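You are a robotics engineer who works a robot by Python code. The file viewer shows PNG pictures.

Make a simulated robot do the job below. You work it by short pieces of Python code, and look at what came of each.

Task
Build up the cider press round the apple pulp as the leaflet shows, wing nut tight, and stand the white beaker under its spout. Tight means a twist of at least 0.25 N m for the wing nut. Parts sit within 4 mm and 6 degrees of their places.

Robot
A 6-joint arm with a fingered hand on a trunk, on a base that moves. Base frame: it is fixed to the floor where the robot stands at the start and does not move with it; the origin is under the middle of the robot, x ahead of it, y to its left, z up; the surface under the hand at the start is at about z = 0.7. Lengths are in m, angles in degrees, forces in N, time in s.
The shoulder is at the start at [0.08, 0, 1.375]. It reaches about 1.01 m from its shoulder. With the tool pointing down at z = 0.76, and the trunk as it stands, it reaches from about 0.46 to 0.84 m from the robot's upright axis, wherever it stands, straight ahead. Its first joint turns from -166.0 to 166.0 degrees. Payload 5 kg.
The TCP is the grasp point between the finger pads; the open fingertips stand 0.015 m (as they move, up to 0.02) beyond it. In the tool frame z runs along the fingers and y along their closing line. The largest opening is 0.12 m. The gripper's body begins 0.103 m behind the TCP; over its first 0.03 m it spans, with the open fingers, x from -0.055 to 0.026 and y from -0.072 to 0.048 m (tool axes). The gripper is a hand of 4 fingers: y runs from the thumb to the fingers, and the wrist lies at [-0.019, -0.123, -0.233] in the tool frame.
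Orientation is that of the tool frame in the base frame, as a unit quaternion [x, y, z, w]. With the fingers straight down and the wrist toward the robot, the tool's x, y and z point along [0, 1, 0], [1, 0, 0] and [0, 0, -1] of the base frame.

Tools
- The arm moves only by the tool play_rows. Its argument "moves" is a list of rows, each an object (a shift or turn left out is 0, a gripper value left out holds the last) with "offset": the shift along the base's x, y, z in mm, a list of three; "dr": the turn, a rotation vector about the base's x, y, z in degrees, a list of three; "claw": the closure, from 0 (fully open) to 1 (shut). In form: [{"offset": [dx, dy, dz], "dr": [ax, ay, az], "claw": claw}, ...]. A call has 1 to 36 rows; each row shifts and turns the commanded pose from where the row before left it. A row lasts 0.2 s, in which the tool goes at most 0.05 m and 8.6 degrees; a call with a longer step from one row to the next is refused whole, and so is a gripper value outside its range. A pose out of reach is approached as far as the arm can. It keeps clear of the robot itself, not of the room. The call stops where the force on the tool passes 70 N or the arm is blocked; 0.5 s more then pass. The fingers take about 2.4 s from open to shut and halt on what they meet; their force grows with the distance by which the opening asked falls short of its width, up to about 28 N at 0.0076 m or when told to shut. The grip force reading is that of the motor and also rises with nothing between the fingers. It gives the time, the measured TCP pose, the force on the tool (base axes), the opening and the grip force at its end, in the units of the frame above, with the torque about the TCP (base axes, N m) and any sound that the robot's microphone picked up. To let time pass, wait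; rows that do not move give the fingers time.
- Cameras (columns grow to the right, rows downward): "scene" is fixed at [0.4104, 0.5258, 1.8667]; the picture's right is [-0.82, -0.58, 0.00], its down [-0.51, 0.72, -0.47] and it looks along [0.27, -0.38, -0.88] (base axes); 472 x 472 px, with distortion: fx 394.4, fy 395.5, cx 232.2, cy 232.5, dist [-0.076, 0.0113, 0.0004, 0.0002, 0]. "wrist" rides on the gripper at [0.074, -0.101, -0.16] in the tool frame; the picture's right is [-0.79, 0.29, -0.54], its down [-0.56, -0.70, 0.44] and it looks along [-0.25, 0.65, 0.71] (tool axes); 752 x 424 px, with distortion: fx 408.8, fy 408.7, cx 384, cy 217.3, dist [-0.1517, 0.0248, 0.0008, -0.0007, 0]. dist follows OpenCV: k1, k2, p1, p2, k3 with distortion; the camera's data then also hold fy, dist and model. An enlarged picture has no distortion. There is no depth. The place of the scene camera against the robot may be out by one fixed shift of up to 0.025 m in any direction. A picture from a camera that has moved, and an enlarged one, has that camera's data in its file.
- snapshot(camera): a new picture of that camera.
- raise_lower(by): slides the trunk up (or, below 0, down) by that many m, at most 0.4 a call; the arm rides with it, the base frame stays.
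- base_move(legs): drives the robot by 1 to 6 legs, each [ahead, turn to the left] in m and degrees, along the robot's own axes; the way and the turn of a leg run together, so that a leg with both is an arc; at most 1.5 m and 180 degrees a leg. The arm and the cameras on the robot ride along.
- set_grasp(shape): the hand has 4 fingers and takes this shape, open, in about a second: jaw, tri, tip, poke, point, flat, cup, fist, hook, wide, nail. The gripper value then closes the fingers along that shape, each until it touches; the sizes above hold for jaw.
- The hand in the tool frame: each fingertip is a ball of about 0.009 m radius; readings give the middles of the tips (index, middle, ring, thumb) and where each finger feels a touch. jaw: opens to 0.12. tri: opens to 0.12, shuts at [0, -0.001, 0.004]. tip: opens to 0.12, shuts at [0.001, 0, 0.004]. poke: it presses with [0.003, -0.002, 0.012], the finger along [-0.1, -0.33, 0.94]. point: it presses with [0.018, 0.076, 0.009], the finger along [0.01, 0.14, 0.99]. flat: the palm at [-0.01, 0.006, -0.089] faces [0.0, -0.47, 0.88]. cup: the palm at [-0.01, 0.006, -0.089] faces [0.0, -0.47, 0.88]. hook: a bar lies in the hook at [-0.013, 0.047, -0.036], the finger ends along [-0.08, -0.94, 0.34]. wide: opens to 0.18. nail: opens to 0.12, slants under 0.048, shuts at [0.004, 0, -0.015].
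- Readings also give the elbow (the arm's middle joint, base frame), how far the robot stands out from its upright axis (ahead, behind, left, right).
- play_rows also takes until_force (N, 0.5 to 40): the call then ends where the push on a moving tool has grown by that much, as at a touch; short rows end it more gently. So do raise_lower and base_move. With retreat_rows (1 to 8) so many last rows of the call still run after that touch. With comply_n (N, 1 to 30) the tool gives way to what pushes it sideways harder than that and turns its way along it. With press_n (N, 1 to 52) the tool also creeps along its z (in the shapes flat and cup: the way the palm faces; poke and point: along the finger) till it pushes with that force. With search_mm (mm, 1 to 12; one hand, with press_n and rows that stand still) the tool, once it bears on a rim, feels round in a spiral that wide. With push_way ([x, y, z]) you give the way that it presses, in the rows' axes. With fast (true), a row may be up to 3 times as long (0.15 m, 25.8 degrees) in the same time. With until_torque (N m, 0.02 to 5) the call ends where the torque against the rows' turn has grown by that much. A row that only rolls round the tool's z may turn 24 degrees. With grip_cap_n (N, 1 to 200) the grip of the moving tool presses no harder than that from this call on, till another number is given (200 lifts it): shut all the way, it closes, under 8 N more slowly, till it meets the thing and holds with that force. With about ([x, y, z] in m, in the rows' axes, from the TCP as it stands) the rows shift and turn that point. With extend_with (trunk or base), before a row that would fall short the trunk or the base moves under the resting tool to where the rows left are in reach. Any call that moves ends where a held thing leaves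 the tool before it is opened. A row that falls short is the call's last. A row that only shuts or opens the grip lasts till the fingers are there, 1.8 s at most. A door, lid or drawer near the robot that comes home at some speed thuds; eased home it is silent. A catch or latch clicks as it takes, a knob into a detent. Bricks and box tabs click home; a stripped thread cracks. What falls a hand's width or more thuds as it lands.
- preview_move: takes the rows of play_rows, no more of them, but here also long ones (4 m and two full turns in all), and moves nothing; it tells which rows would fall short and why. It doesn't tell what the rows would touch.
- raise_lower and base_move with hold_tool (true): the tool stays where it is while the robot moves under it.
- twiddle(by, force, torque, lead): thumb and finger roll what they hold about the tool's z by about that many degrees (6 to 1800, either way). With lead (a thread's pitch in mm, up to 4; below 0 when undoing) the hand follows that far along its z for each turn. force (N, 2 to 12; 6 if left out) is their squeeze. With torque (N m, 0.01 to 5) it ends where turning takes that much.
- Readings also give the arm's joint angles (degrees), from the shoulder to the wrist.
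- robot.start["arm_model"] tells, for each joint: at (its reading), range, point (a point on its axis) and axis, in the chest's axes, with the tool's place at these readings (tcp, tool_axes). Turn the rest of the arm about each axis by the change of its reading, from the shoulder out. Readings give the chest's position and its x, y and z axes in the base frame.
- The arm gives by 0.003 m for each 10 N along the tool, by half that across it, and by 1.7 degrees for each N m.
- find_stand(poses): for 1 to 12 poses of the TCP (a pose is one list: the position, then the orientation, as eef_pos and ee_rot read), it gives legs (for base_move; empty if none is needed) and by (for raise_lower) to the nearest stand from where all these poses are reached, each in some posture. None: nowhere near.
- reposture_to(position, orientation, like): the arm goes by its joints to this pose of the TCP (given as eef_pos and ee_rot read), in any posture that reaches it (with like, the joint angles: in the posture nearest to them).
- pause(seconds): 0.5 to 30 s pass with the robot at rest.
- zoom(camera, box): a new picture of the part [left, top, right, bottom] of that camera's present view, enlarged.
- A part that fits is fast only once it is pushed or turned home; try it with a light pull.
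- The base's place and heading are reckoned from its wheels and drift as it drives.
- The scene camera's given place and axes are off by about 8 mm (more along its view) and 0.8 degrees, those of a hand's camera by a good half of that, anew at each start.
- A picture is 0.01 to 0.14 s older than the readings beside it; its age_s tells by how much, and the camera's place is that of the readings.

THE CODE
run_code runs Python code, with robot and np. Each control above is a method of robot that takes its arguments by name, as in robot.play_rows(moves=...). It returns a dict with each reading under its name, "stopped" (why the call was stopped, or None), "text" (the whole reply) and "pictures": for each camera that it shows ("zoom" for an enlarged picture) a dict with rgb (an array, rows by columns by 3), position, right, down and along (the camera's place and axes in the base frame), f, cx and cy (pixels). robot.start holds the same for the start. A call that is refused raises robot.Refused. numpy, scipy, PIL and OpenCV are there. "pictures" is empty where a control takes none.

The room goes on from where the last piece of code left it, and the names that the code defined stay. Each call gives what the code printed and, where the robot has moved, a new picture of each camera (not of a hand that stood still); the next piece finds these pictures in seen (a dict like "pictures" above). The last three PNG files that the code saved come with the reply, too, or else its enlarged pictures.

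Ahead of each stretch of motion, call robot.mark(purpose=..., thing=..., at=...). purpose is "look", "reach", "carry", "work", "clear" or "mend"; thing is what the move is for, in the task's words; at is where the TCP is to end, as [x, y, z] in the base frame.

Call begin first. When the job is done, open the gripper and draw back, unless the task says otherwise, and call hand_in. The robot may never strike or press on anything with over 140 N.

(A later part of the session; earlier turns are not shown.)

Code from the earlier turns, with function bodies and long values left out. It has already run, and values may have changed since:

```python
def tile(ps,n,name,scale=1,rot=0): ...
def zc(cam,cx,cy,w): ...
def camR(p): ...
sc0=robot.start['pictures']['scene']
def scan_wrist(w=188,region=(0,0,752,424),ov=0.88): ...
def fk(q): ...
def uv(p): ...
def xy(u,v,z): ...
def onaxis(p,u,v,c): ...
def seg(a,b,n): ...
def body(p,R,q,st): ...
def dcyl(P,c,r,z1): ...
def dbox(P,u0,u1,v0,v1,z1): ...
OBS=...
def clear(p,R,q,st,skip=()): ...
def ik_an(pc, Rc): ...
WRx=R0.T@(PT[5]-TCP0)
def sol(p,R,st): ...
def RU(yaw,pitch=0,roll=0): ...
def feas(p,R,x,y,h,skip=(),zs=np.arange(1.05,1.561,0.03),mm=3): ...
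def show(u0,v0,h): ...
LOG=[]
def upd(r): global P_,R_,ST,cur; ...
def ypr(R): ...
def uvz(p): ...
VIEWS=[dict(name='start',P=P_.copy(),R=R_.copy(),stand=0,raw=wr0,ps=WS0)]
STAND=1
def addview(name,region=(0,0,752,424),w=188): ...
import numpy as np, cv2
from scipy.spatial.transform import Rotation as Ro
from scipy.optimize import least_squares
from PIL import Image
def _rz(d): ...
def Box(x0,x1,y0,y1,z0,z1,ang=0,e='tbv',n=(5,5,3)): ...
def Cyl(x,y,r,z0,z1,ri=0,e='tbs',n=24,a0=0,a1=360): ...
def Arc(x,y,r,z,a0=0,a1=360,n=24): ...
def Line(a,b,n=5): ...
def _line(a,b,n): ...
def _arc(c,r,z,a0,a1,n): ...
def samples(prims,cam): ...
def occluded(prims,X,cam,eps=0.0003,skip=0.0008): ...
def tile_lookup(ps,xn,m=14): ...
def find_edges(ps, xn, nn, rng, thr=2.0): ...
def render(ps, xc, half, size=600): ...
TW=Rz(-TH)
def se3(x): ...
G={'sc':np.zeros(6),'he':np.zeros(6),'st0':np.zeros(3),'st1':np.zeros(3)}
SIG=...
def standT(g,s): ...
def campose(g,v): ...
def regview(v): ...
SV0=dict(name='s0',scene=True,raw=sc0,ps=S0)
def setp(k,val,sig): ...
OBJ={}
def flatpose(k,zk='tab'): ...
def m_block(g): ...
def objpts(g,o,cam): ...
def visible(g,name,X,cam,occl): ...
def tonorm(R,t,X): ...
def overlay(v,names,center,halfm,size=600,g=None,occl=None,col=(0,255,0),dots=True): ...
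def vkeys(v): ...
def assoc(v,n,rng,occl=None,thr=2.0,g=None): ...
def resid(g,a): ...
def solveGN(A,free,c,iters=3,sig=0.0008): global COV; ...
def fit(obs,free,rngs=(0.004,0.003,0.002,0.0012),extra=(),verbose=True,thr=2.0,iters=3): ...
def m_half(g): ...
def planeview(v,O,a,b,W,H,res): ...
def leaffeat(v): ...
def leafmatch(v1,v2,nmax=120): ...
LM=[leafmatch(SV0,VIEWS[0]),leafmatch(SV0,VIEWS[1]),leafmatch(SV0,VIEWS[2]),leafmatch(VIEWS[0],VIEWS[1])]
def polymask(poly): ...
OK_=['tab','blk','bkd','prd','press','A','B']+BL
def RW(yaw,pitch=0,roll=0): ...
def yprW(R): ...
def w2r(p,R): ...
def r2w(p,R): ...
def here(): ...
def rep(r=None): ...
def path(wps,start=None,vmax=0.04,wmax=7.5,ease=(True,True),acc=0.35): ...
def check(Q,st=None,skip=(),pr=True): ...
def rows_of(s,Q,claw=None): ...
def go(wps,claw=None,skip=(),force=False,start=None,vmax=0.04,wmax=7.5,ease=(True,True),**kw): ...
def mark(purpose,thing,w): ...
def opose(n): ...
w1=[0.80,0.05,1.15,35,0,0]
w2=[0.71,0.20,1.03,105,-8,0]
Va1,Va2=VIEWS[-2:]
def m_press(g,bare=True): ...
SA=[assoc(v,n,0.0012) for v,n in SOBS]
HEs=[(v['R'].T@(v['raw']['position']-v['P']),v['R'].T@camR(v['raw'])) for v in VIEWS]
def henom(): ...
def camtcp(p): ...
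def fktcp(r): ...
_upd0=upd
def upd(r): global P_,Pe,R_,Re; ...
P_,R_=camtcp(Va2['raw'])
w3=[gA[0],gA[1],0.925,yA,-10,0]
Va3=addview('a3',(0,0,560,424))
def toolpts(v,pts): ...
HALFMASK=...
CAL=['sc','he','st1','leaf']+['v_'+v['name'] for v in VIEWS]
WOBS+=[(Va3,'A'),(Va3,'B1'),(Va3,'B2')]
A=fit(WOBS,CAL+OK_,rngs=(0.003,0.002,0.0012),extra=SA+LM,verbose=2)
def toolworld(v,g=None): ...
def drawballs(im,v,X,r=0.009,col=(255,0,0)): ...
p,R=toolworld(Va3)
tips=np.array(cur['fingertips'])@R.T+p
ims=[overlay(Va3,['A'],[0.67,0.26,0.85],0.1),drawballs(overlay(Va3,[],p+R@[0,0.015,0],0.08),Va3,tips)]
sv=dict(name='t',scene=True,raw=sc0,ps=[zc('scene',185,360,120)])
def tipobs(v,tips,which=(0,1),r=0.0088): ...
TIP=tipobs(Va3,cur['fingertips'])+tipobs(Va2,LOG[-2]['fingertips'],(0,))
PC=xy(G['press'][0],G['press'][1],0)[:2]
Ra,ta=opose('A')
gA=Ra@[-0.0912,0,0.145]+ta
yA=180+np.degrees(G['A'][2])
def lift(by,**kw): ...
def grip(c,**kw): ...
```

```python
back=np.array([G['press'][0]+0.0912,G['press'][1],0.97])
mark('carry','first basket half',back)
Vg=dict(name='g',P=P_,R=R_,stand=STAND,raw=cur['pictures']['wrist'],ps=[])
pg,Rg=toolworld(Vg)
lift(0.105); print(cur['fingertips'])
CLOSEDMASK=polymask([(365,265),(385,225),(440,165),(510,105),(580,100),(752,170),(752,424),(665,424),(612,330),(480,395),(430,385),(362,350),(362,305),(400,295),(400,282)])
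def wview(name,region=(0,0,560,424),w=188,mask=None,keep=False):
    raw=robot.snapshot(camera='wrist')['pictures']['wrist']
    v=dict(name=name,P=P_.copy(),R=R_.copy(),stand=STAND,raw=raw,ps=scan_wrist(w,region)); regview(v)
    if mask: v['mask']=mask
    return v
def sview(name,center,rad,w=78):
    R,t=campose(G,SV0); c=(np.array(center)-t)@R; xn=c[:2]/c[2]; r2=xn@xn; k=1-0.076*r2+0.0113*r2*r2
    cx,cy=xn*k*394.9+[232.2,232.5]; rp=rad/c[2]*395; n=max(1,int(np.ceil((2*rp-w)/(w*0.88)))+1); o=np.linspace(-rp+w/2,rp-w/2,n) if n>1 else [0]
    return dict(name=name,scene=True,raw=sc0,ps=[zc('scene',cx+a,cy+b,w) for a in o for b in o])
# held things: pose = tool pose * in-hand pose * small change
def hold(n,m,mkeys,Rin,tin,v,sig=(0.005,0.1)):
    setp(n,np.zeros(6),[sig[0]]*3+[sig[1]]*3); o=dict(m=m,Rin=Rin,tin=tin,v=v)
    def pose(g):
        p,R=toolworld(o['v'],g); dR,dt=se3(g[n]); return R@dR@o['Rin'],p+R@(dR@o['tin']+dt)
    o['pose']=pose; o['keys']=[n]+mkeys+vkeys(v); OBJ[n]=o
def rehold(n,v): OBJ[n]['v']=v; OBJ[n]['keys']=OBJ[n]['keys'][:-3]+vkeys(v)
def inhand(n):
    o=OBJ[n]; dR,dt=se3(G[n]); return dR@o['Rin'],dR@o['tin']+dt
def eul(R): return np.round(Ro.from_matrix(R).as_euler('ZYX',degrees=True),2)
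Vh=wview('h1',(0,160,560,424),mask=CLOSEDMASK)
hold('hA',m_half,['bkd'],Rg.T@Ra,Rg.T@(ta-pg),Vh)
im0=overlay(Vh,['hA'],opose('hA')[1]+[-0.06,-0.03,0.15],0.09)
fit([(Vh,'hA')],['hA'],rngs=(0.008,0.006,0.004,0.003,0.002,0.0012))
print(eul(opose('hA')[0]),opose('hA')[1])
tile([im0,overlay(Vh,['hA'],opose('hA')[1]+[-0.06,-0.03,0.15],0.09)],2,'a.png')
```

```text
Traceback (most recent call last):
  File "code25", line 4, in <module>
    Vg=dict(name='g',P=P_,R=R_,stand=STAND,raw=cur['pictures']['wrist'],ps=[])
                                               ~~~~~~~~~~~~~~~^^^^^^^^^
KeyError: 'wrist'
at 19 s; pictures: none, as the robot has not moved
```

```python
def snapv(name): return dict(name=name,P=P_,R=R_,stand=STAND,raw=robot.snapshot(camera='wrist')['pictures']['wrist'],ps=[])
Vg=snapv('g')
pg,Rg=toolworld(Vg)
lift(0.105); print(cur['fingertips'])
CLOSEDMASK=polymask([(365,265),(385,225),(440,165),(510,105),(580,100),(752,170),(752,424),(665,424),(612,330),(480,395),(430,385),(362,350),(362,305),(400,295),(400,282)])
def wview(name,region=(0,0,560,424),w=188,mask=None,keep=False):
    raw=robot.snapshot(camera='wrist')['pictures']['wrist']
    v=dict(name=name,P=P_.copy(),R=R_.copy(),stand=STAND,raw=raw,ps=scan_wrist(w,region)); regview(v)
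    if mask: v['mask']=mask
    return v
def sview(name,center,rad,w=78):
    R,t=campose(G,SV0); c=(np.array(center)-t)@R; xn=c[:2]/c[2]; r2=xn@xn; k=1-0.076*r2+0.0113*r2*r2
    cx,cy=xn*k*394.9+[232.2,232.5]; rp=rad/c[2]*395; n=max(1,int(np.ceil((2*rp-w)/(w*0.88)))+1); o=np.linspace(-rp+w/2,rp-w/2,n) if n>1 else [0]
    return dict(name=name,scene=True,raw=sc0,ps=[zc('scene',cx+a,cy+b,w) for a in o for b in o])
# held things: pose = tool pose * in-hand pose * small change
def hold(n,m,mkeys,Rin,tin,v,sig=(0.005,0.1)):
    setp(n,np.zeros(6),[sig[0]]*3+[sig[1]]*3); o=dict(m=m,Rin=Rin,tin=tin,v=v)
    def pose(g):
        p,R=toolworld(o['v'],g); dR,dt=se3(g[n]); return R@dR@o['Rin'],p+R@(dR@o['tin']+dt)
    o['pose']=pose; o['keys']=[n]+mkeys+vkeys(v); OBJ[n]=o
def rehold(n,v): OBJ[n]['v']=v; OBJ[n]['keys']=OBJ[n]['keys'][:-3]+vkeys(v)
def inhand(n):
    o=OBJ[n]; dR,dt=se3(G[n]); return dR@o['Rin'],dR@o['tin']+dt
def eul(R): return np.round(Ro.from_matrix(R).as_euler('ZYX',degrees=True),2)
Vh=wview('h1',(0,160,560,424),mask=CLOSEDMASK)
hold('hA',m_half,['bkd'],Rg.T@Ra,Rg.T@(ta-pg),Vh)
im0=overlay(Vh,['hA'],opose('hA')[1]+[-0.06,-0.03,0.15],0.09)
fit([(Vh,'hA')],['hA'],rngs=(0.008,0.006,0.004,0.003,0.002,0.0012))
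print(eul(opose('hA')[0]),opose('hA')[1])
tile([im0,overlay(Vh,['hA'],opose('hA')[1]+[-0.06,-0.03,0.15],0.09)],2,'a.png')
```

```text
t 20.4 stop None W [0.6529 0.2903 0.9478] [177.3  -9.9   0.1] F [-0.2  0.1 -4.3] T [0.05 0.22 0.01] w 0.0048 gf 27.8 trunk 1.557 q [-67.2, 48.6, 0.0, 28.0, 18.4, -96.6, -137.4]
   > touch: [[0.0089, 0.0057, 0.0063], [-0.0072, 0.0059, 0.0097], -, [0.0004, -0.0074, 0.0016]]
[[0.0104, 0.0124, 0.0047], [-0.0094, 0.0112, 0.0053], [-0.0331, -0.0048, -0.0765], [0.0015, -0.0142, 0.0025]]
h1/hA:146/223,0.19
   hA [ 0.0012 -0.0002  0.001  -0.0163  0.0165  0.0177] +- [0.1 0.2 0.4 1.7 1.8 1.5]
[-3.96  0.51 -0.79] [0.7434 0.281  0.8023]
at 20 s; pictures: scene, wrist, a.png
```

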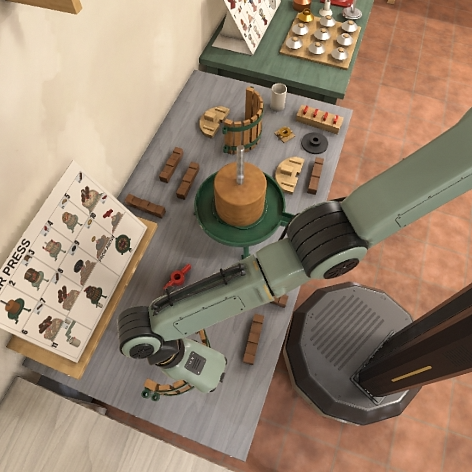

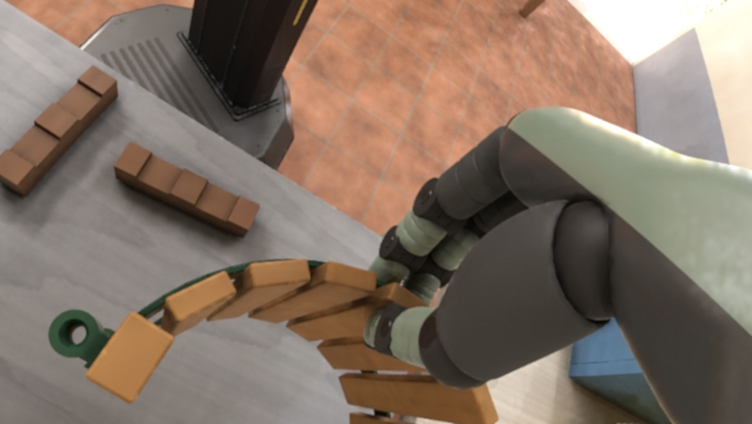

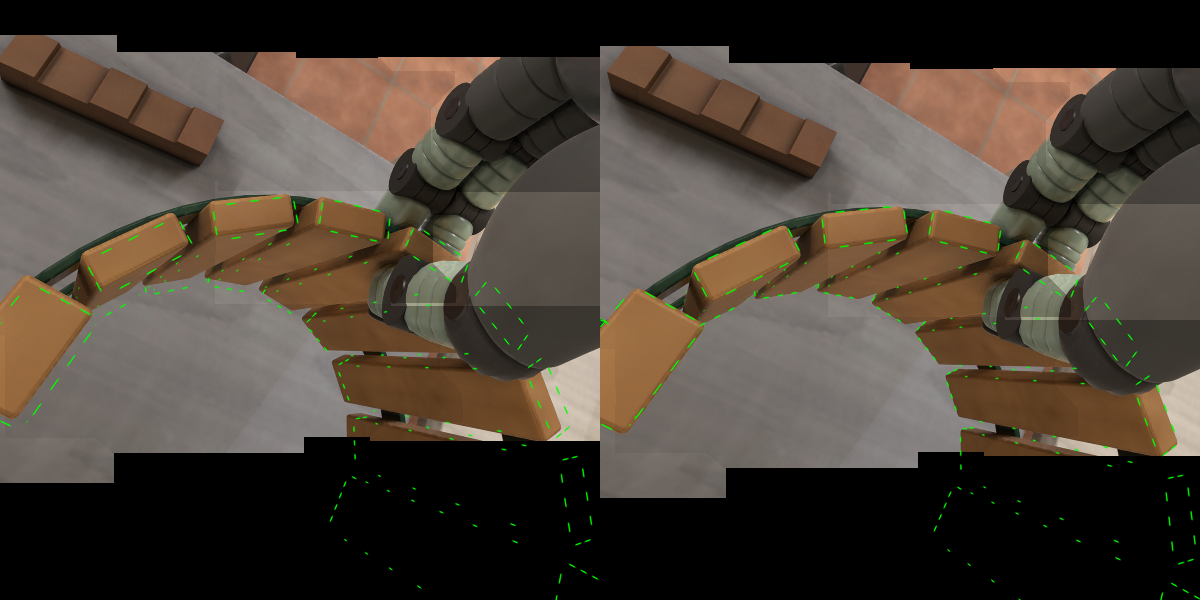

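```python
def toolfor(n,Ro_,to):
    Rin,tin=inhand(n); R=Ro_@Rin.T; return np.r_[to-R@tin,yprW(R)]
def heldpts(n):
    Rin,tin=inhand(n); P,_=samples(OBJ[n]['m'](G),np.array([1.,0,1])); return P@Rin.T+tin
OBS['pulp']=lambda P:dcyl(P,PC,0.075,0.949)
OBS['lefttable']=lambda P:dbox(P,0.2,1.2,0.46,1.2,0.82)
_bk=OBS.pop('basket')
def checkheld(n,Q,skip=()):
    H=heldpts(n); best={}
    for i,w in enumerate(Q):
        X=(H@RW(*w[3:6]).T+w[:3])@TW
        for k,f in OBS.items():
            if k in skip: continue
            d=f(X).min()
            if d<best.get(k,(9,))[0]: best[k]=(round(float(d),4),i)
    print('held',{k:v for k,v in best.items() if v[0]<0.08}); return min(v[0] for v in best.values())
pc=np.r_[G['press'][:2],0]; py=np.degrees(G['press'][2]); ZF=G['tab'][0]+0.124
def backpose(du,z,dv=0): return toolfor('hA',_rz(py+180),pc+_rz(py)@[du,dv,z])
e1=backpose(0.035,0.975); e2=backpose(0.016,0.87); print(e1,e2,backpose(0,ZF))
wps=[[0.67,0.265,1.0,145,-10,0],[0.76,0.13,1.09,75,-10,0],[0.85,-0.04,1.125,18,-10,0],e1,backpose(0.022,0.93),e2]
s,Q=path(wps,vmax=0.03,wmax=6.5); check(Q); checkheld('hA',Q); check([backpose(0,ZF)])
```

```text
[  0.8652  -0.1985   1.1197   1.4782 -10.4728  -0.7252] [  0.8462  -0.1986   1.0147   1.4782 -10.4728  -0.7252] [  0.8302  -0.1987   0.9669   1.4782 -10.4728  -0.7252]
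rows 36 joint margin 10.5 min elbow 33 max dq 6 clear (0.057, 'spindle', 35)  [] qend [-16.  23.   0.  84.   5. -82. -12.]
held {'tray': (0.028, 35), 'spindle': (0.033, 28), 'pulp': (0.0046, 35), 'lefttable': (0.0666, 0)}
rows 1 joint margin 39.5 min elbow 81 max dq 0 clear (0.019, 'spindle', 0)  [] qend [-15.  20.   0.  81.   5. -75. -13.]
at 20 s; pictures: none, as the robot has not moved
```

```python
wps=[[0.67,0.265,1.0,145,-10,0],[0.76,0.13,1.09,75,-10,0],[0.85,-0.04,1.125,18,-10,0],backpose(0.028,0.965)]
s,Q=path(wps,vmax=0.03,wmax=6.5); assert checkheld('hA',Q)>0.015
go(wps,vmax=0.03,wmax=6.5); print(cur['fingertips'])
Vh=wview('h2',(0,160,752,424),mask=CLOSEDMASK); rehold('hA',Vh)
Sv=sview('s',[0.77,-0.2,0.98],0.2)
im0=overlay(Sv,['hA','press'],[0.77,-0.2,0.98],0.2,800)
fit([(Vh,'hA')],['hA'],rngs=(0.006,0.004,0.003,0.002,0.0012))
print(eul(opose('hA')[0]),opose('hA')[1])
tile([overlay(Sv,['hA','press'],[0.77,-0.2,0.98],0.2,800),overlay(Vh,['hA','press'],[0.78,-0.17,1.0],0.15,800)],2,'a.png')
```

```text
held {'spindle': (0.0273, 27), 'pulp': (0.0176, 30), 'lefttable': (0.0666, 0)}
rows 32 joint margin 10.5 min elbow 33 max dq 7 clear (0.134, 'spindle', 31)  [] qend [-16.  29.   0.  91.   5. -95. -11.]
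t 27.3 stop None W [ 0.8585 -0.1964  1.1109] [  1.3 -10.1  -0.8] F [-0.5 -0.6 -5.1] T [ 0.02 -0.23 -0.02] w 0.0041 gf 27.6 trunk 1.557 q [-16.3, 29.3, 0.0, 91.6, 4.5, -94.4, -10.3]
   > touch: [[0.0102, 0.0052, 0.0051], [-0.0093, 0.0061, 0.0083], -, [0.0003, -0.0066, 0.0028]]
   > joints allow a turn about the tool's z of: [90.0, -90.0]
   err [0.3 2.1 1.2] [-0.18  0.41 -0.1 ]
[[0.0114, 0.0109, 0.0042], [-0.0113, 0.0108, 0.0049], [-0.0331, -0.0048, -0.0765], [0.0003, -0.0141, 0.003]]
h2/hA:160/233,0.20
   hA [ 0.0006 -0.0006  0.0013 -0.0228  0.0099 -0.0298] +- [0.1 0.2 0.4 1.6 1.7 1.4]
[-177.01    0.76    0.01] [ 0.7679 -0.2008  0.9648]
at 27 s; pictures: scene, wrist, a.png
```

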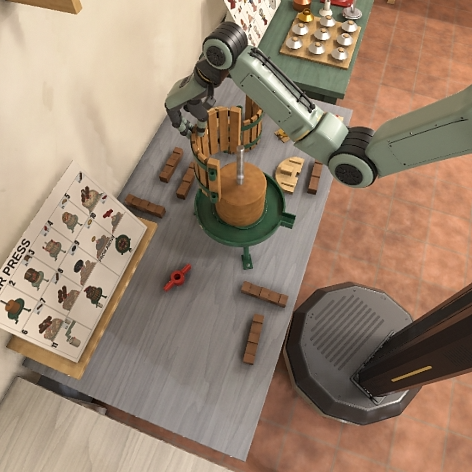

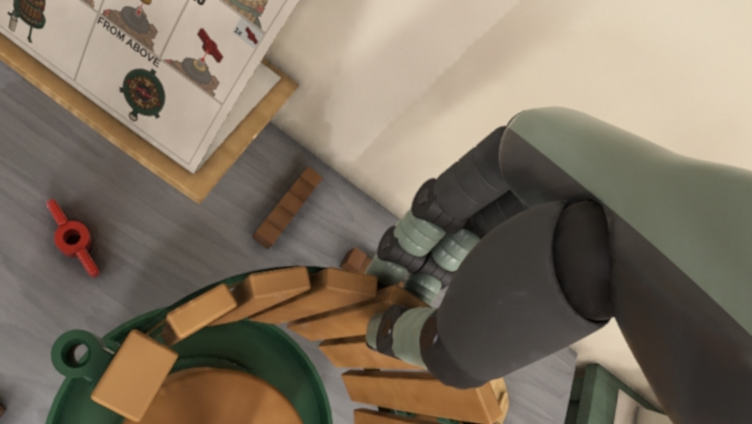

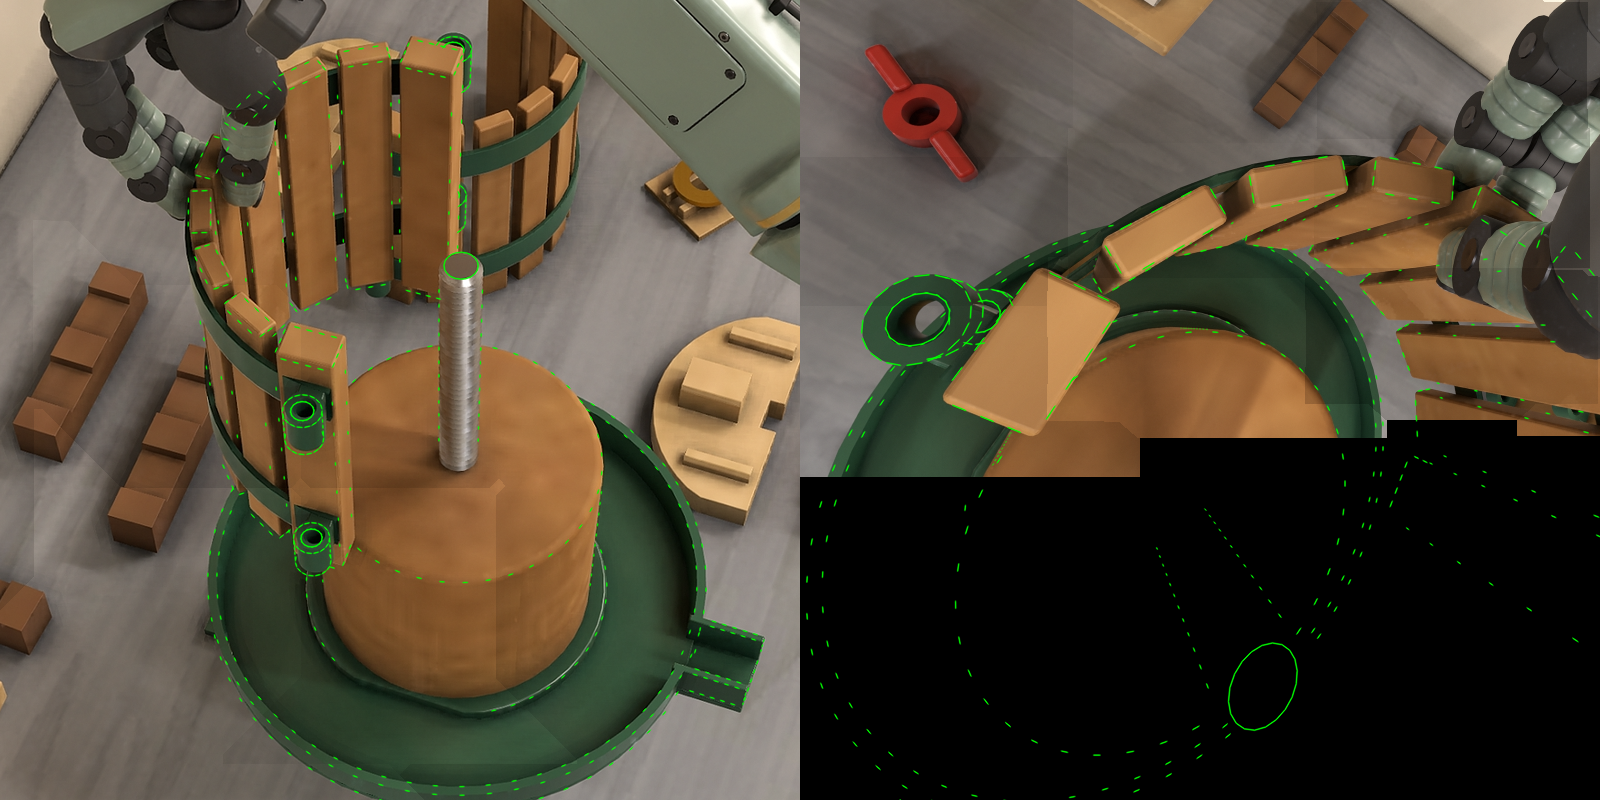

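```python
import copy
def freezeheld(n,new):
    # keep a held-thing observation under its own key so that it stays in the calibration
    o=OBJ[n]; R,t=inhand(n); hold(new,o['m'],o['keys'][1:-3],R,t,o['v']); return new
freezeheld('hA','hA2'); VIEWS.append(Vh)
CAL=['sc','he','st1','leaf']+['v_'+v['name'] for v in VIEWS]
A0=A
A2=fit([(Vh,'hA2'),(Sv,'hA2',['hA2','press']),(Vh,'press',['press','hA2']),(Vh,'B6'),(Sv,'press',['press','hA2'])],CAL+OK_+['hA2'],rngs=(0.002,0.0012),extra=SA+LM+A0+TIP,verbose=False,iters=2)
for k in ('sc','he','st1','tab','press','prd','bkd','v_h2','hA2'): print(k,G[k],np.round(COV[k]*1e3,1))
PC=xy(G['press'][0],G['press'][1],0)[:2]; pc=np.r_[G['press'][:2],0]; py=np.degrees(G['press'][2])
fit([(Vh,'hA'),(Sv,'hA',['hA','press'])],['hA'],rngs=(0.002,0.0012))
print(eul(opose('hA')[0]),opose('hA')[1],here(),toolworld(Vh)[0])
Image.fromarray(overlay(Sv,['press'],[0.72,-0.13,0.825],0.06,800,occl=['press','hA'])).save('a.png')
```

```text
sc [-0.0052 -0.0052 -0.0078 -0.0067 -0.0116 -0.0023] [0.9 0.8 1.2 0.5 1.1 1.9]
he [-0.0058 -0.0016 -0.001   0.0028 -0.0024  0.0001] [0.4 0.3 0.7 1.1 1.  1.5]
st1 [ 0.0013 -0.0026 -0.0015] [1.  0.8 1.5]
tab [0.6987] [1.5]
press [ 0.7382 -0.1981  0.008 ] [1.1 1.1 2.5]
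prd [0.3993 0.0076 0.0099 0.2496 0.0744 0.1397 0.1381 0.133  0.1211 0.084  0.1284 0.1721 0.0177 0.0142] [0.8 0.1 0.1 0.7 0.2 0.6 0.3 0.3 0.7 0.2 0.8 0.4 0.2 0.2]
bkd [ 0.159   0.0852  0.095   0.0118 20.      0.0774  0.0951  0.002   0.0276  0.1083  0.0109  0.0084  0.0048  0.1448  0.0446  0.0199] [0.4 0.2 0.2 0.1 0.  0.2 0.2 0.  0.1 0.2 0.1 0.1 0.1 0.4 0.4 0.4]
v_h2 [-0.0002 -0.0005  0.0004 -0.0003 -0.0002  0.0005] [0.5 0.5 0.4 1.1 0.9 1.1]
hA2 [ 0.      0.0001 -0.0005  0.002  -0.0013 -0.0034] [0.4 0.5 1.  1.3 1.5 2. ]
h2/hA:161/233,0.21 s/hA:303/343,0.19
   hA [ 0.0006 -0.0006  0.0007 -0.0209  0.0092 -0.034 ] +- [0.1 0.1 0.2 1.  1.  0.7]
[-176.74    0.66    0.03] [ 0.7676 -0.202   0.9659] [  0.8583  -0.1966   1.1109   1.3002 -10.0658  -0.8261] [ 0.8582 -0.1971  1.1113]
at 27 s; pictures: a.png
```

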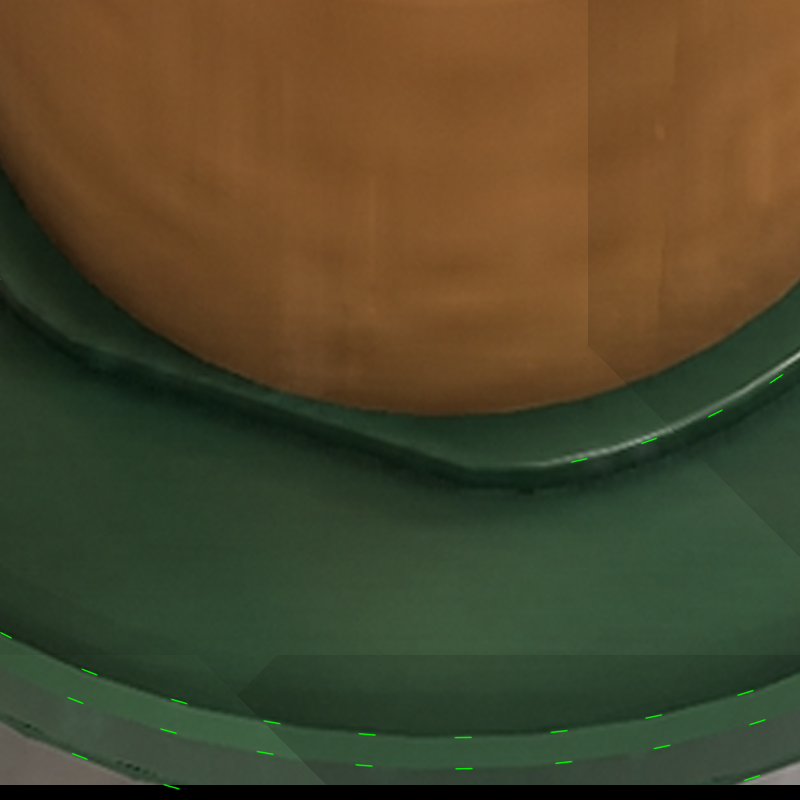

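```python
AH=list(A2)
ZF=G['tab'][0]+0.124
wps=[backpose(0.026,0.93),backpose(0.021,0.875),backpose(0.012,ZF+0.016)]
s,Q=path(wps,vmax=0.02,wmax=4); checkheld('hA',Q,skip=('tray',))
go(wps,vmax=0.02,wmax=4)
def remeasure(n,center,rad,region=(0,160,560,424),mask=None,others=('press',),rngs=(0.004,0.003,0.002,0.0012),scene=True,w=188):
    global Vh,Sv
    Vh=wview('h%d'%len(LOG),region,w,mask=mask); rehold(n,Vh); occ=[n]+list(others)
    obs=[(Vh,n,occ)]+[(Vh,o,occ) for o in others]
    if scene: Sv=sview('s',center,rad); obs.append((Sv,n,occ))
    fit(obs[:1],[n],rngs=rngs[:2],verbose=False)
    fit(obs,[n,'v_'+Vh['name']],rngs=rngs[2:],verbose=2)
    R,t=opose(n); print('pose',eul(R),t,'rel press',_rz(py).T@(t-pc))
remeasure('hA',[0.77,-0.2,0.9],0.15,mask=CLOSEDMASK)
tile([overlay(Sv,['hA','press'],[0.77,-0.2,0.97],0.2,800),overlay(Vh,['hA','press'],[0.78,-0.17,0.93],0.13,800)],2,'a.png')
```

```text
held {'spindle': (0.0677, 8), 'pulp': (0.0037, 8)}
rows 9 joint margin 21.4 min elbow 81 max dq 3 clear (0.038, 'spindle', 8)  [] qend [-16.  22.   0.  81.   3. -77.  -9.]
t 29.6 stop None W [ 0.8445 -0.1987  0.9828] [ -1.5 -10.9  -0.9] F [-0.3  0.3 -5.6] T [ 0.02 -0.24  0.  ] w 0.0038 gf 28.0 trunk 1.557 q [-16.3, 22.6, 0.0, 80.5, 3.1, -77.2, -8.9]
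   > touch: [[0.0108, 0.005, 0.0059], [-0.0095, 0.0057, 0.0065], -, [0.0, -0.0072, 0.0017]]
   > joints allow a turn about the tool's z of: [100.0, -70.0]
   err [ 1.8 -1.1 -0.3] [ 0.02 -0.17 -0.04]
h13/hA:138/193,0.23 h13/press:46/176,0.12 s/hA:247/302,0.21
   hA [ 0.0004 -0.0004  0.0013 -0.0235 -0.0113 -0.0299] +- [0.1 0.2 0.3 1.4 1.6 1.2]
   v_h13 [-0.0009 -0.     -0.0007 -0.0003  0.0015 -0.0007] +- [0.3 0.4 0.4 1.2 1.1 1.3]
pose [-179.57   -0.13    1.25] [ 0.7506 -0.2024  0.8373] rel press [ 0.0124 -0.0044  0.8373]
at 30 s; pictures: scene, wrist, a.png
```

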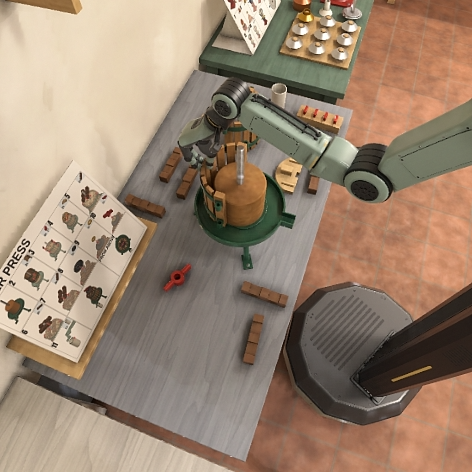

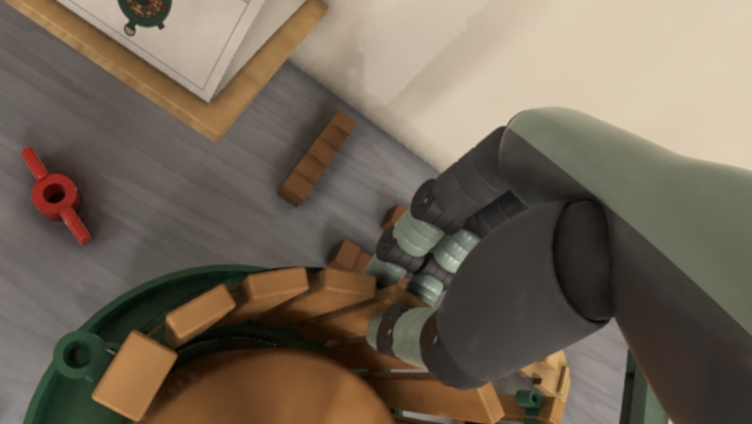

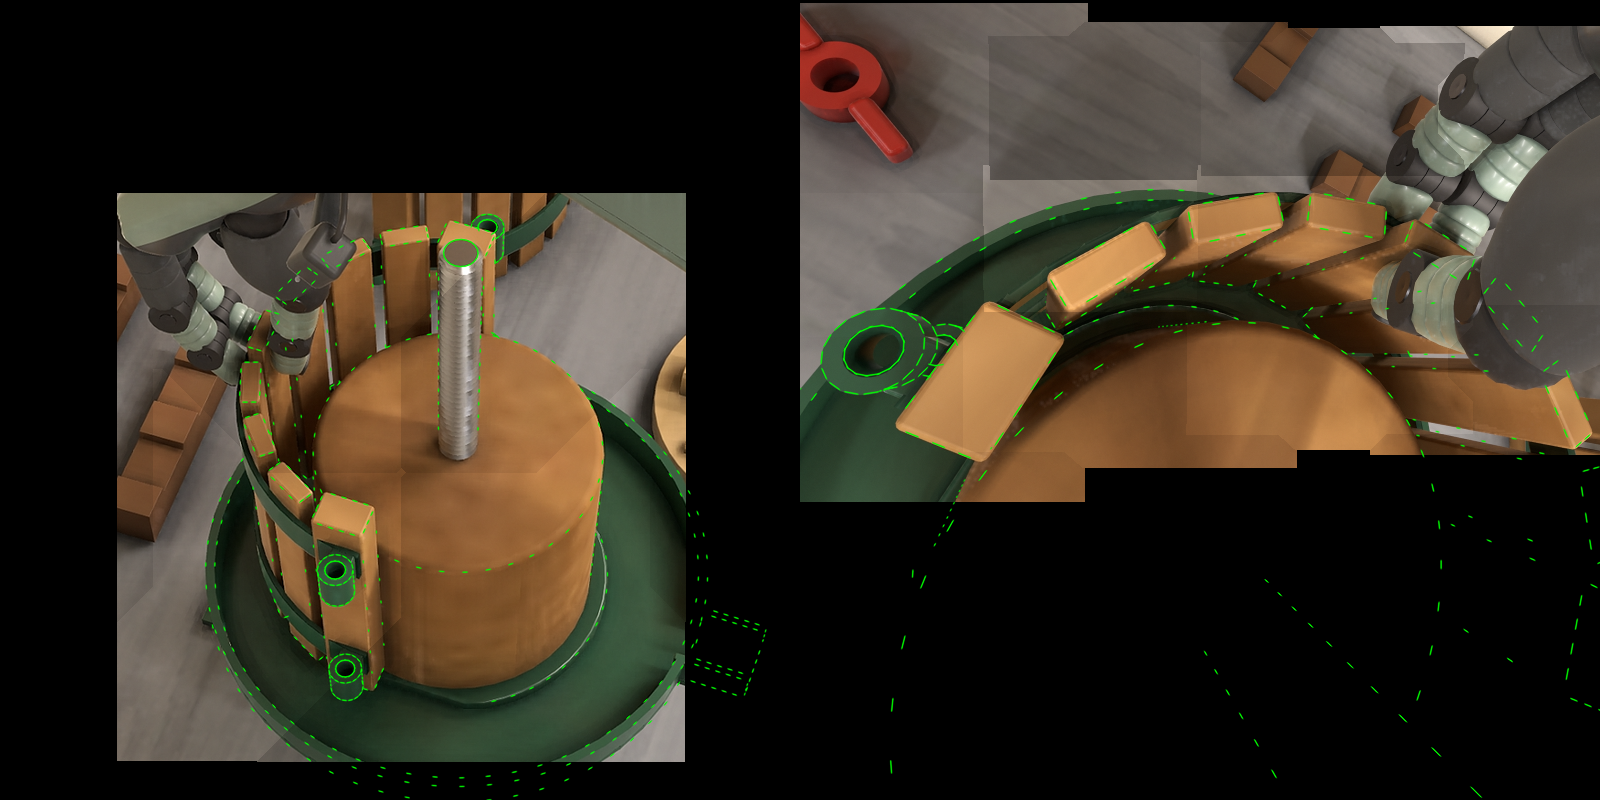

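```python
for L in LOG:
    if 'cam' not in L: continue
    pe=np.array(L['eef_pos']); Re_=Ro.from_quat(L['ee_rot']).as_matrix(); pf,Rf=fktcp(L); pcm,Rcm=L['cam']
    ax=np.array(L['chest axes'])
    print(L['t'],'eef-cam',np.round((pe-pcm)*1e3,1),'fk-cam',np.round((pf-pcm)*1e3,1),'rot',np.round(Ro.from_matrix(Re_@Rcm.T).as_rotvec(degrees=True),2),np.round(Ro.from_matrix(Rf@Rcm.T).as_rotvec(degrees=True),2),L['chest position'],ax[0],ax[2,:2])
print(henom()[0],[ (k,np.round(G[k]*1e3,1)) for k in G if k.startswith('v_') and np.abs(G[k]).max()>0])
```

```text
13.9 eef-cam [1.3 0.1 0.9] fk-cam [ 1.1 -0.1  1. ] rot [0.1  0.01 0.16] [ 0.06 -0.03  0.05] [0.1839, -0.0372, 1.509] [ 0.981  -0.1941  0.0001] [0.     0.0002]
15.2 eef-cam [ 0.7 -0.8  0.5] fk-cam [0.3 0.1 1.4] rot [-0.1  -0.04 -0.1 ] [-0.03  0.   -0.07] [0.1843, -0.0372, 1.4503] [ 0.981  -0.1941  0.    ] [0.     0.0001]
16.3 eef-cam [ 0.6 -0.2  0.1] fk-cam [-0.2 -0.8  0.1] rot [-0.07  0.02 -0.13] [-0.04  0.05  0.02] [0.1844, -0.0371, 1.4503] [ 0.981  -0.1941 -0.0001] [0.0001 0.0002]
18.6 eef-cam [ 1.2 -0.   1.8] fk-cam [0.7 0.5 2.5] rot [ 0.06 -0.    0.1 ] [ 0.02 -0.09 -0.04] [0.1845, -0.0368, 1.4503] [ 0.981  -0.194  -0.0001] [0.0002 0.0004]
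20.4 eef-cam [0.3 1.3 0.6] fk-cam [1.6 1.4 1.9] rot [-0.03 -0.01  0.04] [-0.07  0.04 -0.03] [0.1863, -0.036, 1.5573] [ 0.981  -0.194  -0.0003] [0.0005 0.0008]
27.3 eef-cam [ 2.1 -0.6 -0.9] fk-cam [ 0.3 -0.2 -0.5] rot [-0.03  0.05  0.03] [-0.    0.13  0.09] [0.1858, -0.0367, 1.5566] [ 0.981  -0.194  -0.0005] [0.0005 0.0001]
29.6 eef-cam [ 0.5 -0.8 -0.6] fk-cam [-0.8 -0.4 -0.3] rot [-0.11  0.    0.09] [-0.05  0.05  0.01] [0.1857, -0.0365, 1.5566] [ 0.981  -0.1941 -0.0004] [0.0005 0.0001]
[ 0.0734 -0.1016 -0.1597] [('v_start', array([-0.4, -0.3,  0.5, -0.2, -0.1, -0.1])), ('v_raised', array([ 0.3,  0.2,  0.5,  0.1, -1.1, -0.4])), ('v_stand1', array([ 0.1,  0.5, -0.5,  0.1,  0.7,  1. ])), ('v_a1', array([ 0.1, -0.1, -0.6, -0.9,  0.1, -0.5])), ('v_a2', array([-0.2,  0. , -0.3, -0.6, -0. , -1. ])), ('v_a3', array([ 0.1,  0.1,  0.1, -0.4,  0.3,  0. ])), ('v_h2', array([-0.2, -0.5,  0.4, -0.3, -0.2,  0.5])), ('v_h13', array([-0.9, -0. , -0.7, -0.3,  1.5, -0.7]))]
at 30 s; pictures: none, as the robot has not moved
```

```python
def upd(r):
    global P_,R_,Pe,Re
    _upd0(r); Pe,Re=P_.copy(),R_.copy()
    p=robot.snapshot(camera='wrist')['pictures']['wrist']
    pf,Rf=fktcp(r); Rm=Ro.from_matrix(np.array([Re,Rf])).mean().as_matrix()
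    HEs.append((Rm.T@(p['position']-(Pe+pf)/2),Rm.T@camR(p)))
    pcm,Rcm=camtcp(p); P_=(Pe+pf+pcm)/3; R_=Ro.from_matrix(np.array([Re,Rf,Rcm])).mean().as_matrix(); LOG[-1]['cam']=(pcm,Rcm); LOG[-1]['fused']=(P_.copy(),R_.copy())
    return r
def fusedraw():
    raw=dict(robot.snapshot(camera='wrist')['pictures']['wrist']); tn,Rn=henom(); Rc=R_@Rn
    raw['position']=P_+R_@tn; raw['right'],raw['down'],raw['along']=Rc.T; return raw
def snapv(name): return dict(name=name,P=P_,R=R_,stand=STAND,raw=fusedraw(),ps=[])
def wview(name,region=(0,0,560,424),w=188,mask=None):
    v=snapv(name); v['ps']=scan_wrist(w,region); regview(v); SIG['v_'+name]=np.r_[[0.0005]*3,[0.0012]*3]
    if mask: v['mask']=mask
    return v
def vstart(v):
    p,R=toolworld(v); return np.r_[p,yprW(R)]
print(vstart(Vh),here())
e=backpose(0.005,ZF+0.009); print(e)
go([e],start=vstart(Vh),vmax=0.01,wmax=2)
remeasure('hA',[0.77,-0.2,0.9],0.12,mask=CLOSEDMASK)
```

```text
[  0.8433  -0.1989   0.982   -1.4947 -10.9719  -0.8937] [  0.8445  -0.1987   0.9828  -1.4516 -10.8849  -0.872 ]
[  0.8356  -0.1976   0.9766  -1.2226 -10.8858   0.3826]
rows 3 joint margin 37.9 min elbow 81 max dq 1 clear (0.029, 'spindle', 2)  [] qend [-16.  21.   0.  81.   5. -77.  -9.]
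t 30.7 stop None W [ 0.836  -0.198   0.9768] [ -1.1 -11.3   0.5] F [-0.5  1.3 -3.9] T [ 0.03 -0.2   0.01] w 0.0043 gf 27.9 trunk 1.557 q [-15.6, 21.7, 0.0, 81.0, 4.6, -77.4, -9.3]
   > touch: [[0.0104, 0.005, 0.0058], [-0.0097, 0.0049, 0.0068], -, [-0.0007, -0.0068, 0.0019]]
   > joints allow a turn about the tool's z of: [100.0, -80.0]
   err [ 0.4 -0.4  0.2] [ 0.1  -0.42  0.08]
h14/hA:122/181,0.23 h14/press:50/180,0.10 s/hA:189/285,0.22
   hA [ 0.0004 -0.0005  0.0012 -0.0241 -0.0098 -0.0165] +- [0.1 0.2 0.3 1.6 1.8 1.2]
   v_h14 [-0.      0.0001 -0.0002  0.0002 -0.0001 -0.0001] +- [0.2 0.3 0.3 0.9 0.9 1. ]
pose [179.77  -0.38  -0.04] [ 0.7425 -0.1972  0.8324] rel press [0.0043 0.0009 0.8324]
at 31 s; pictures: scene, wrist, 337_zoom.png, 338_zoom.png, 339_zoom.png
```

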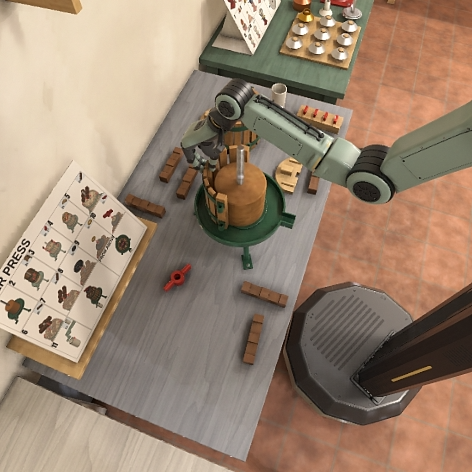

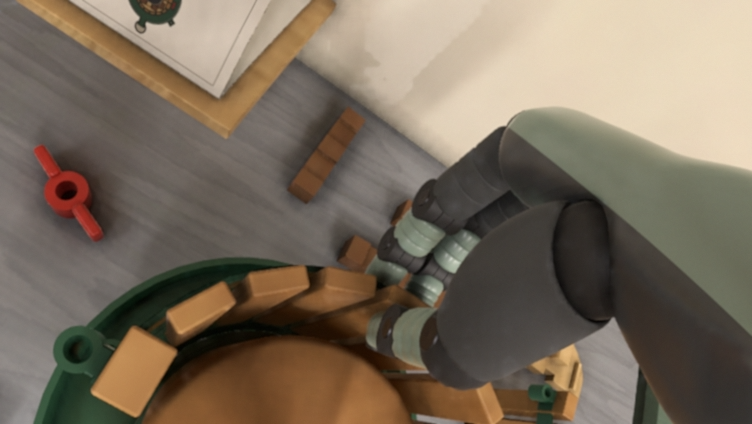

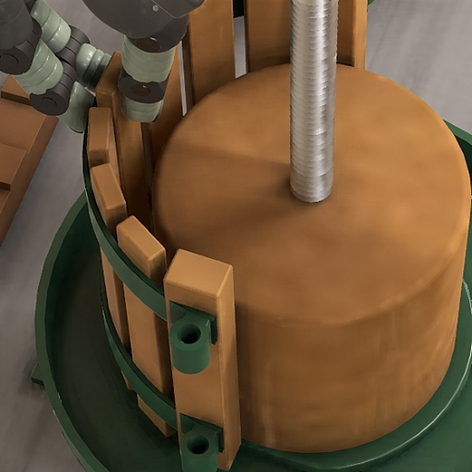

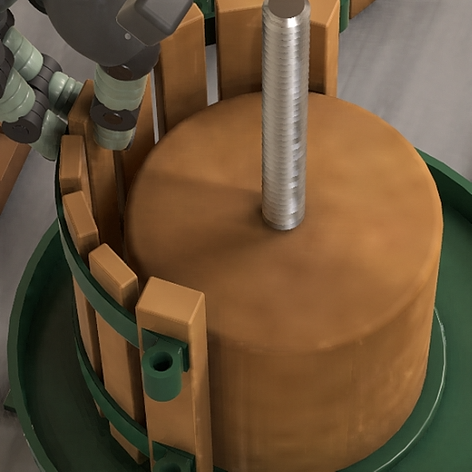

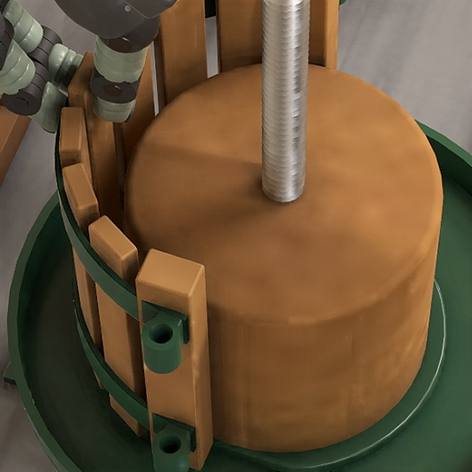

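```python
def blank(): Image.new('RGB',(8,8)).save('z.png')
go([backpose(0.002,ZF+0.003),backpose(0.0005,ZF-0.006)],start=vstart(Vh),vmax=0.004,wmax=2,until_force=5,ease=(False,False))
remeasure('hA',[0.77,-0.2,0.9],0.12,mask=CLOSEDMASK); blank()
```

```text
rows 5 joint margin 38.2 min elbow 80 max dq 0 clear (0.018, 'spindle', 4)  [] qend [-15.  21.   0.  80.   5. -75. -10.]
t 32.6 stop stopped in row 5: the force on the tool changed by as much as was asked; the commanded pose now lies on the row's line, as far along as the tool got W [ 0.8318 -0.1967  0.9645] [ -0.2 -10.8   0.6] F [-0.1  0.  -5. ] T [ 0.02 -0.2   0.01] w 0.0046 gf 28.0 trunk 1.557 q [-15.4, 20.7, 0.0, 80.3, 5.3, -75.3, -10.7]
   > touch: [[0.0094, 0.0053, 0.0054], [-0.0102, 0.0047, 0.0072], -, [-0.0009, -0.0072, 0.0027]]
   > joints allow a turn about the tool's z of: [100.0, -70.0]
   > stopped in row 5: the force on the tool changed by as much as was asked; the commanded pose now lies on the row's line, as far along as the tool got
   err [0.6 0.9 3.1] [0.29 0.11 0.18]
h15/hA:101/156,0.21 h15/press:45/177,0.11 s/hA:171/261,0.23
   hA [ 0.0005 -0.0006  0.0012 -0.0219 -0.0112 -0.0167] +- [0.1 0.2 0.4 2.3 2.6 1.4]
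   v_h15 [-0.0004 -0.0005 -0.0004 -0.001   0.0005  0.0001] +- [0.2 0.3 0.3 1.  0.9 1.1]
pose [-179.25   -0.04   -0.05] [ 0.7387 -0.1981  0.8194] rel press [0.0004 0.     0.8194]
at 33 s; pictures: scene, wrist, z.png
```

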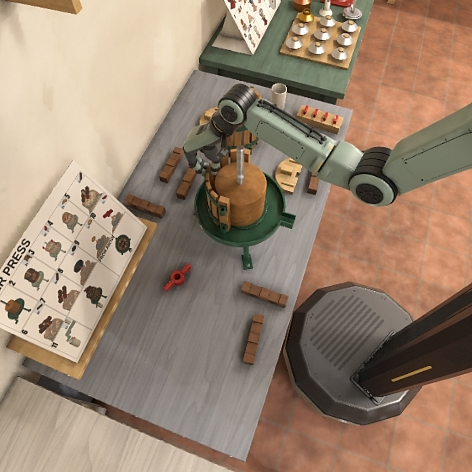

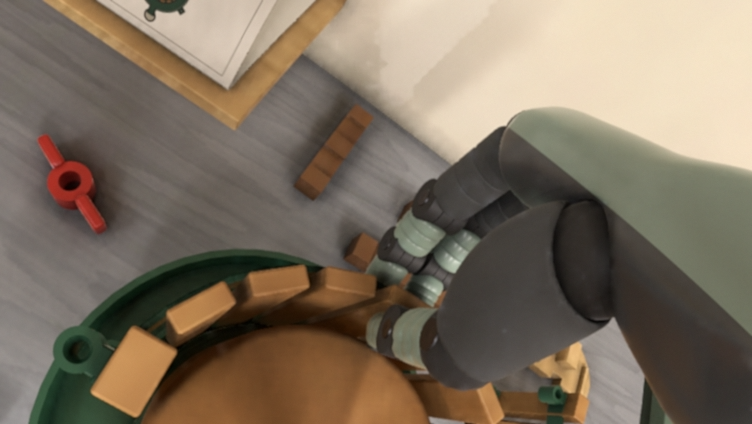

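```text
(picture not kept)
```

```python
ZF=0.8187
h=here()
mark('clear','first basket half',h[:3]+[0,0,0.07])
upd(robot.play_rows(moves=[{'offset':[0,0,-1.0]},{'claw':0.68}])); rep()
Rb,tb=opose('B'); gB=Rb@[-0.0905,0,0.1445]+tb; yB=np.degrees(G['B'][2]); print(gB,yB)
OBS['halfA']=lambda P:dcyl(P,PC,0.10,0.98)
wps=[[h[0]+0.002,h[1],1.02,0,-10,0],[0.86,-0.28,1.07,-2,0,0],[0.82,-0.46,1.03,-4,12,0],[gB[0]-0.002,gB[1],0.945,yB,17,0]]
s,Q=path(wps); check(Q)
check([[*gB,yB,17,0]],ST[:3]+(ST[3]-0.085,))
```

```text
t 34.4 stop None W [ 0.8308 -0.1976  0.9629] [ -0.2 -10.8   0.6] F [ 0.   0.4 -0.6] T [-0.01 -0.01  0.04] w 0.0384 gf 0.0 trunk 1.556 q [-15.4, 20.6, 0.0, 80.2, 5.4, -75.1, -10.7]
   > joints allow a turn about the tool's z of: [100.0, -70.0]
[ 0.798  -0.5546  0.8432] -5.524330239985314
rows 15 joint margin 31.0 min elbow 50 max dq 8 clear (0.025, 'spindle', 0)  [] qend [ 24.  30.   0.  50.  49. -48. -68.]
rows 1 joint margin 42.8 min elbow 45 max dq 0 clear (0.149, 'halfA', 0)  [] qend [ 23.  32.   0.  45.  52. -45. -72.]
at 34 s; pictures: scene, wrist
```

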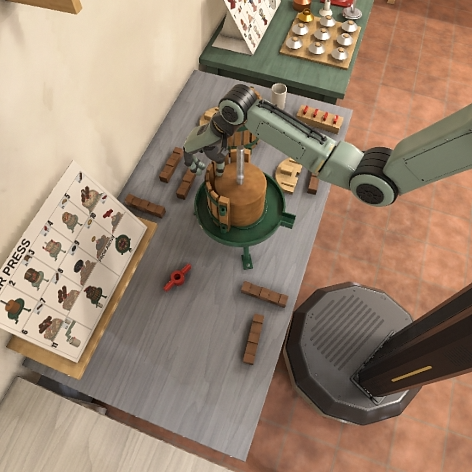

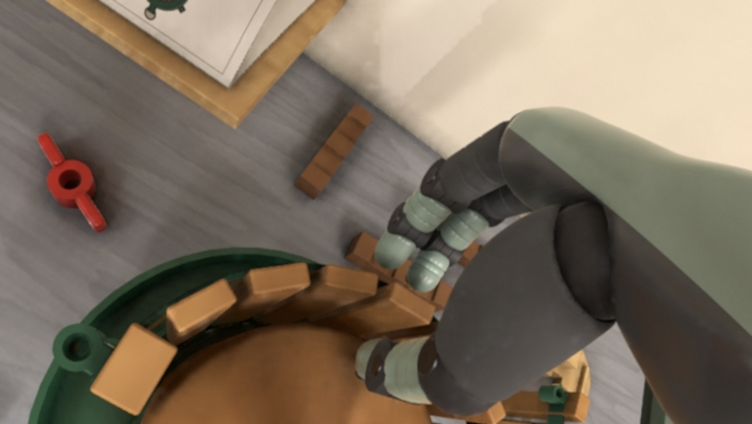

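```python
check([[*gB,yB,17,0]])
mark('reach','second basket half',gB)
wps=[[h[0]+0.002,h[1],1.02,0,-10,0],[0.86,-0.28,1.07,-2,0,0],[0.82,-0.46,1.02,-4,12,0],[gB[0]-0.002,gB[1],0.915,yB,17,0]]
go(wps,claw=lambda s:0.68-0.13*min(1,max(0,s*3-1)))
Vb=wview('b1',(0,60,560,424),mask=HALFMASK); VIEWS.append(Vb)
im0=overlay(Vb,['B'],[0.83,-0.54,0.83],0.12,700)
CAL=['sc','he','st1','leaf']+['v_'+v['name'] for v in VIEWS]
AH+=fit([(Vb,'B'),(Vb,'B4',['B4','B']),(Vb,'B5',['B5','B'])],CAL+OK_+['hA2'],rngs=(0.003,0.002,0.0012),extra=SA+LM+A0+TIP+AH,verbose=False,iters=2)
for k in ('sc','he','st1','tab','press','B','v_b1'): print(k,G[k],np.round(COV[k]*1e3,1))
tile([im0,overlay(Vb,['B'],[0.83,-0.54,0.83],0.12,700)],2,'a.png')
```

```text
rows 1 joint margin 999.0 min elbow 999 max dq 0 clear (9, '') BAD [(0, 'reach')] qend None
rows 15 joint margin 31.0 min elbow 41 max dq 10 clear (0.026, 'spindle', 0)  [] qend [ 24.  33.   0.  41.  55. -44. -75.]
t 37.9 stop None W [ 0.7961 -0.5549  0.9166] [-5.7 17.   0.3] F [ 0.3  0.1 -0.4] T [-0.03 -0.    0.03] w 0.0526 gf 0.1 trunk 1.556 q [23.6, 33.0, 0.0, 40.5, 54.8, -43.9, -75.3]
   > joints allow a turn about the tool's z of: [120.0, -10.0]
   err [ 0.  -0.3  1.6] [-0.21 -0.02  0.27]
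sc [-0.0053 -0.0057 -0.0083 -0.0069 -0.0117 -0.0024] [0.8 0.7 0.9 0.4 0.9 1.6]
he [-0.0056 -0.0016 -0.0014  0.0031 -0.0028  0.0004] [0.3 0.3 0.7 0.9 0.8 1. ]
st1 [ 0.0007 -0.0022 -0.0019] [0.9 0.8 1.5]
tab [0.7004] [1.]
press [ 0.7378 -0.1972  0.0081] [1.  0.9 2.1]
B [ 0.8874 -0.5615 -0.0962] [1.6 1.2 2. ]
v_b1 [-0.0002 -0.     -0.0003  0.001  -0.0002 -0.0004] [0.5 0.4 0.4 0.9 0.9 0.9]
at 38 s; pictures: scene, wrist, a.png
```

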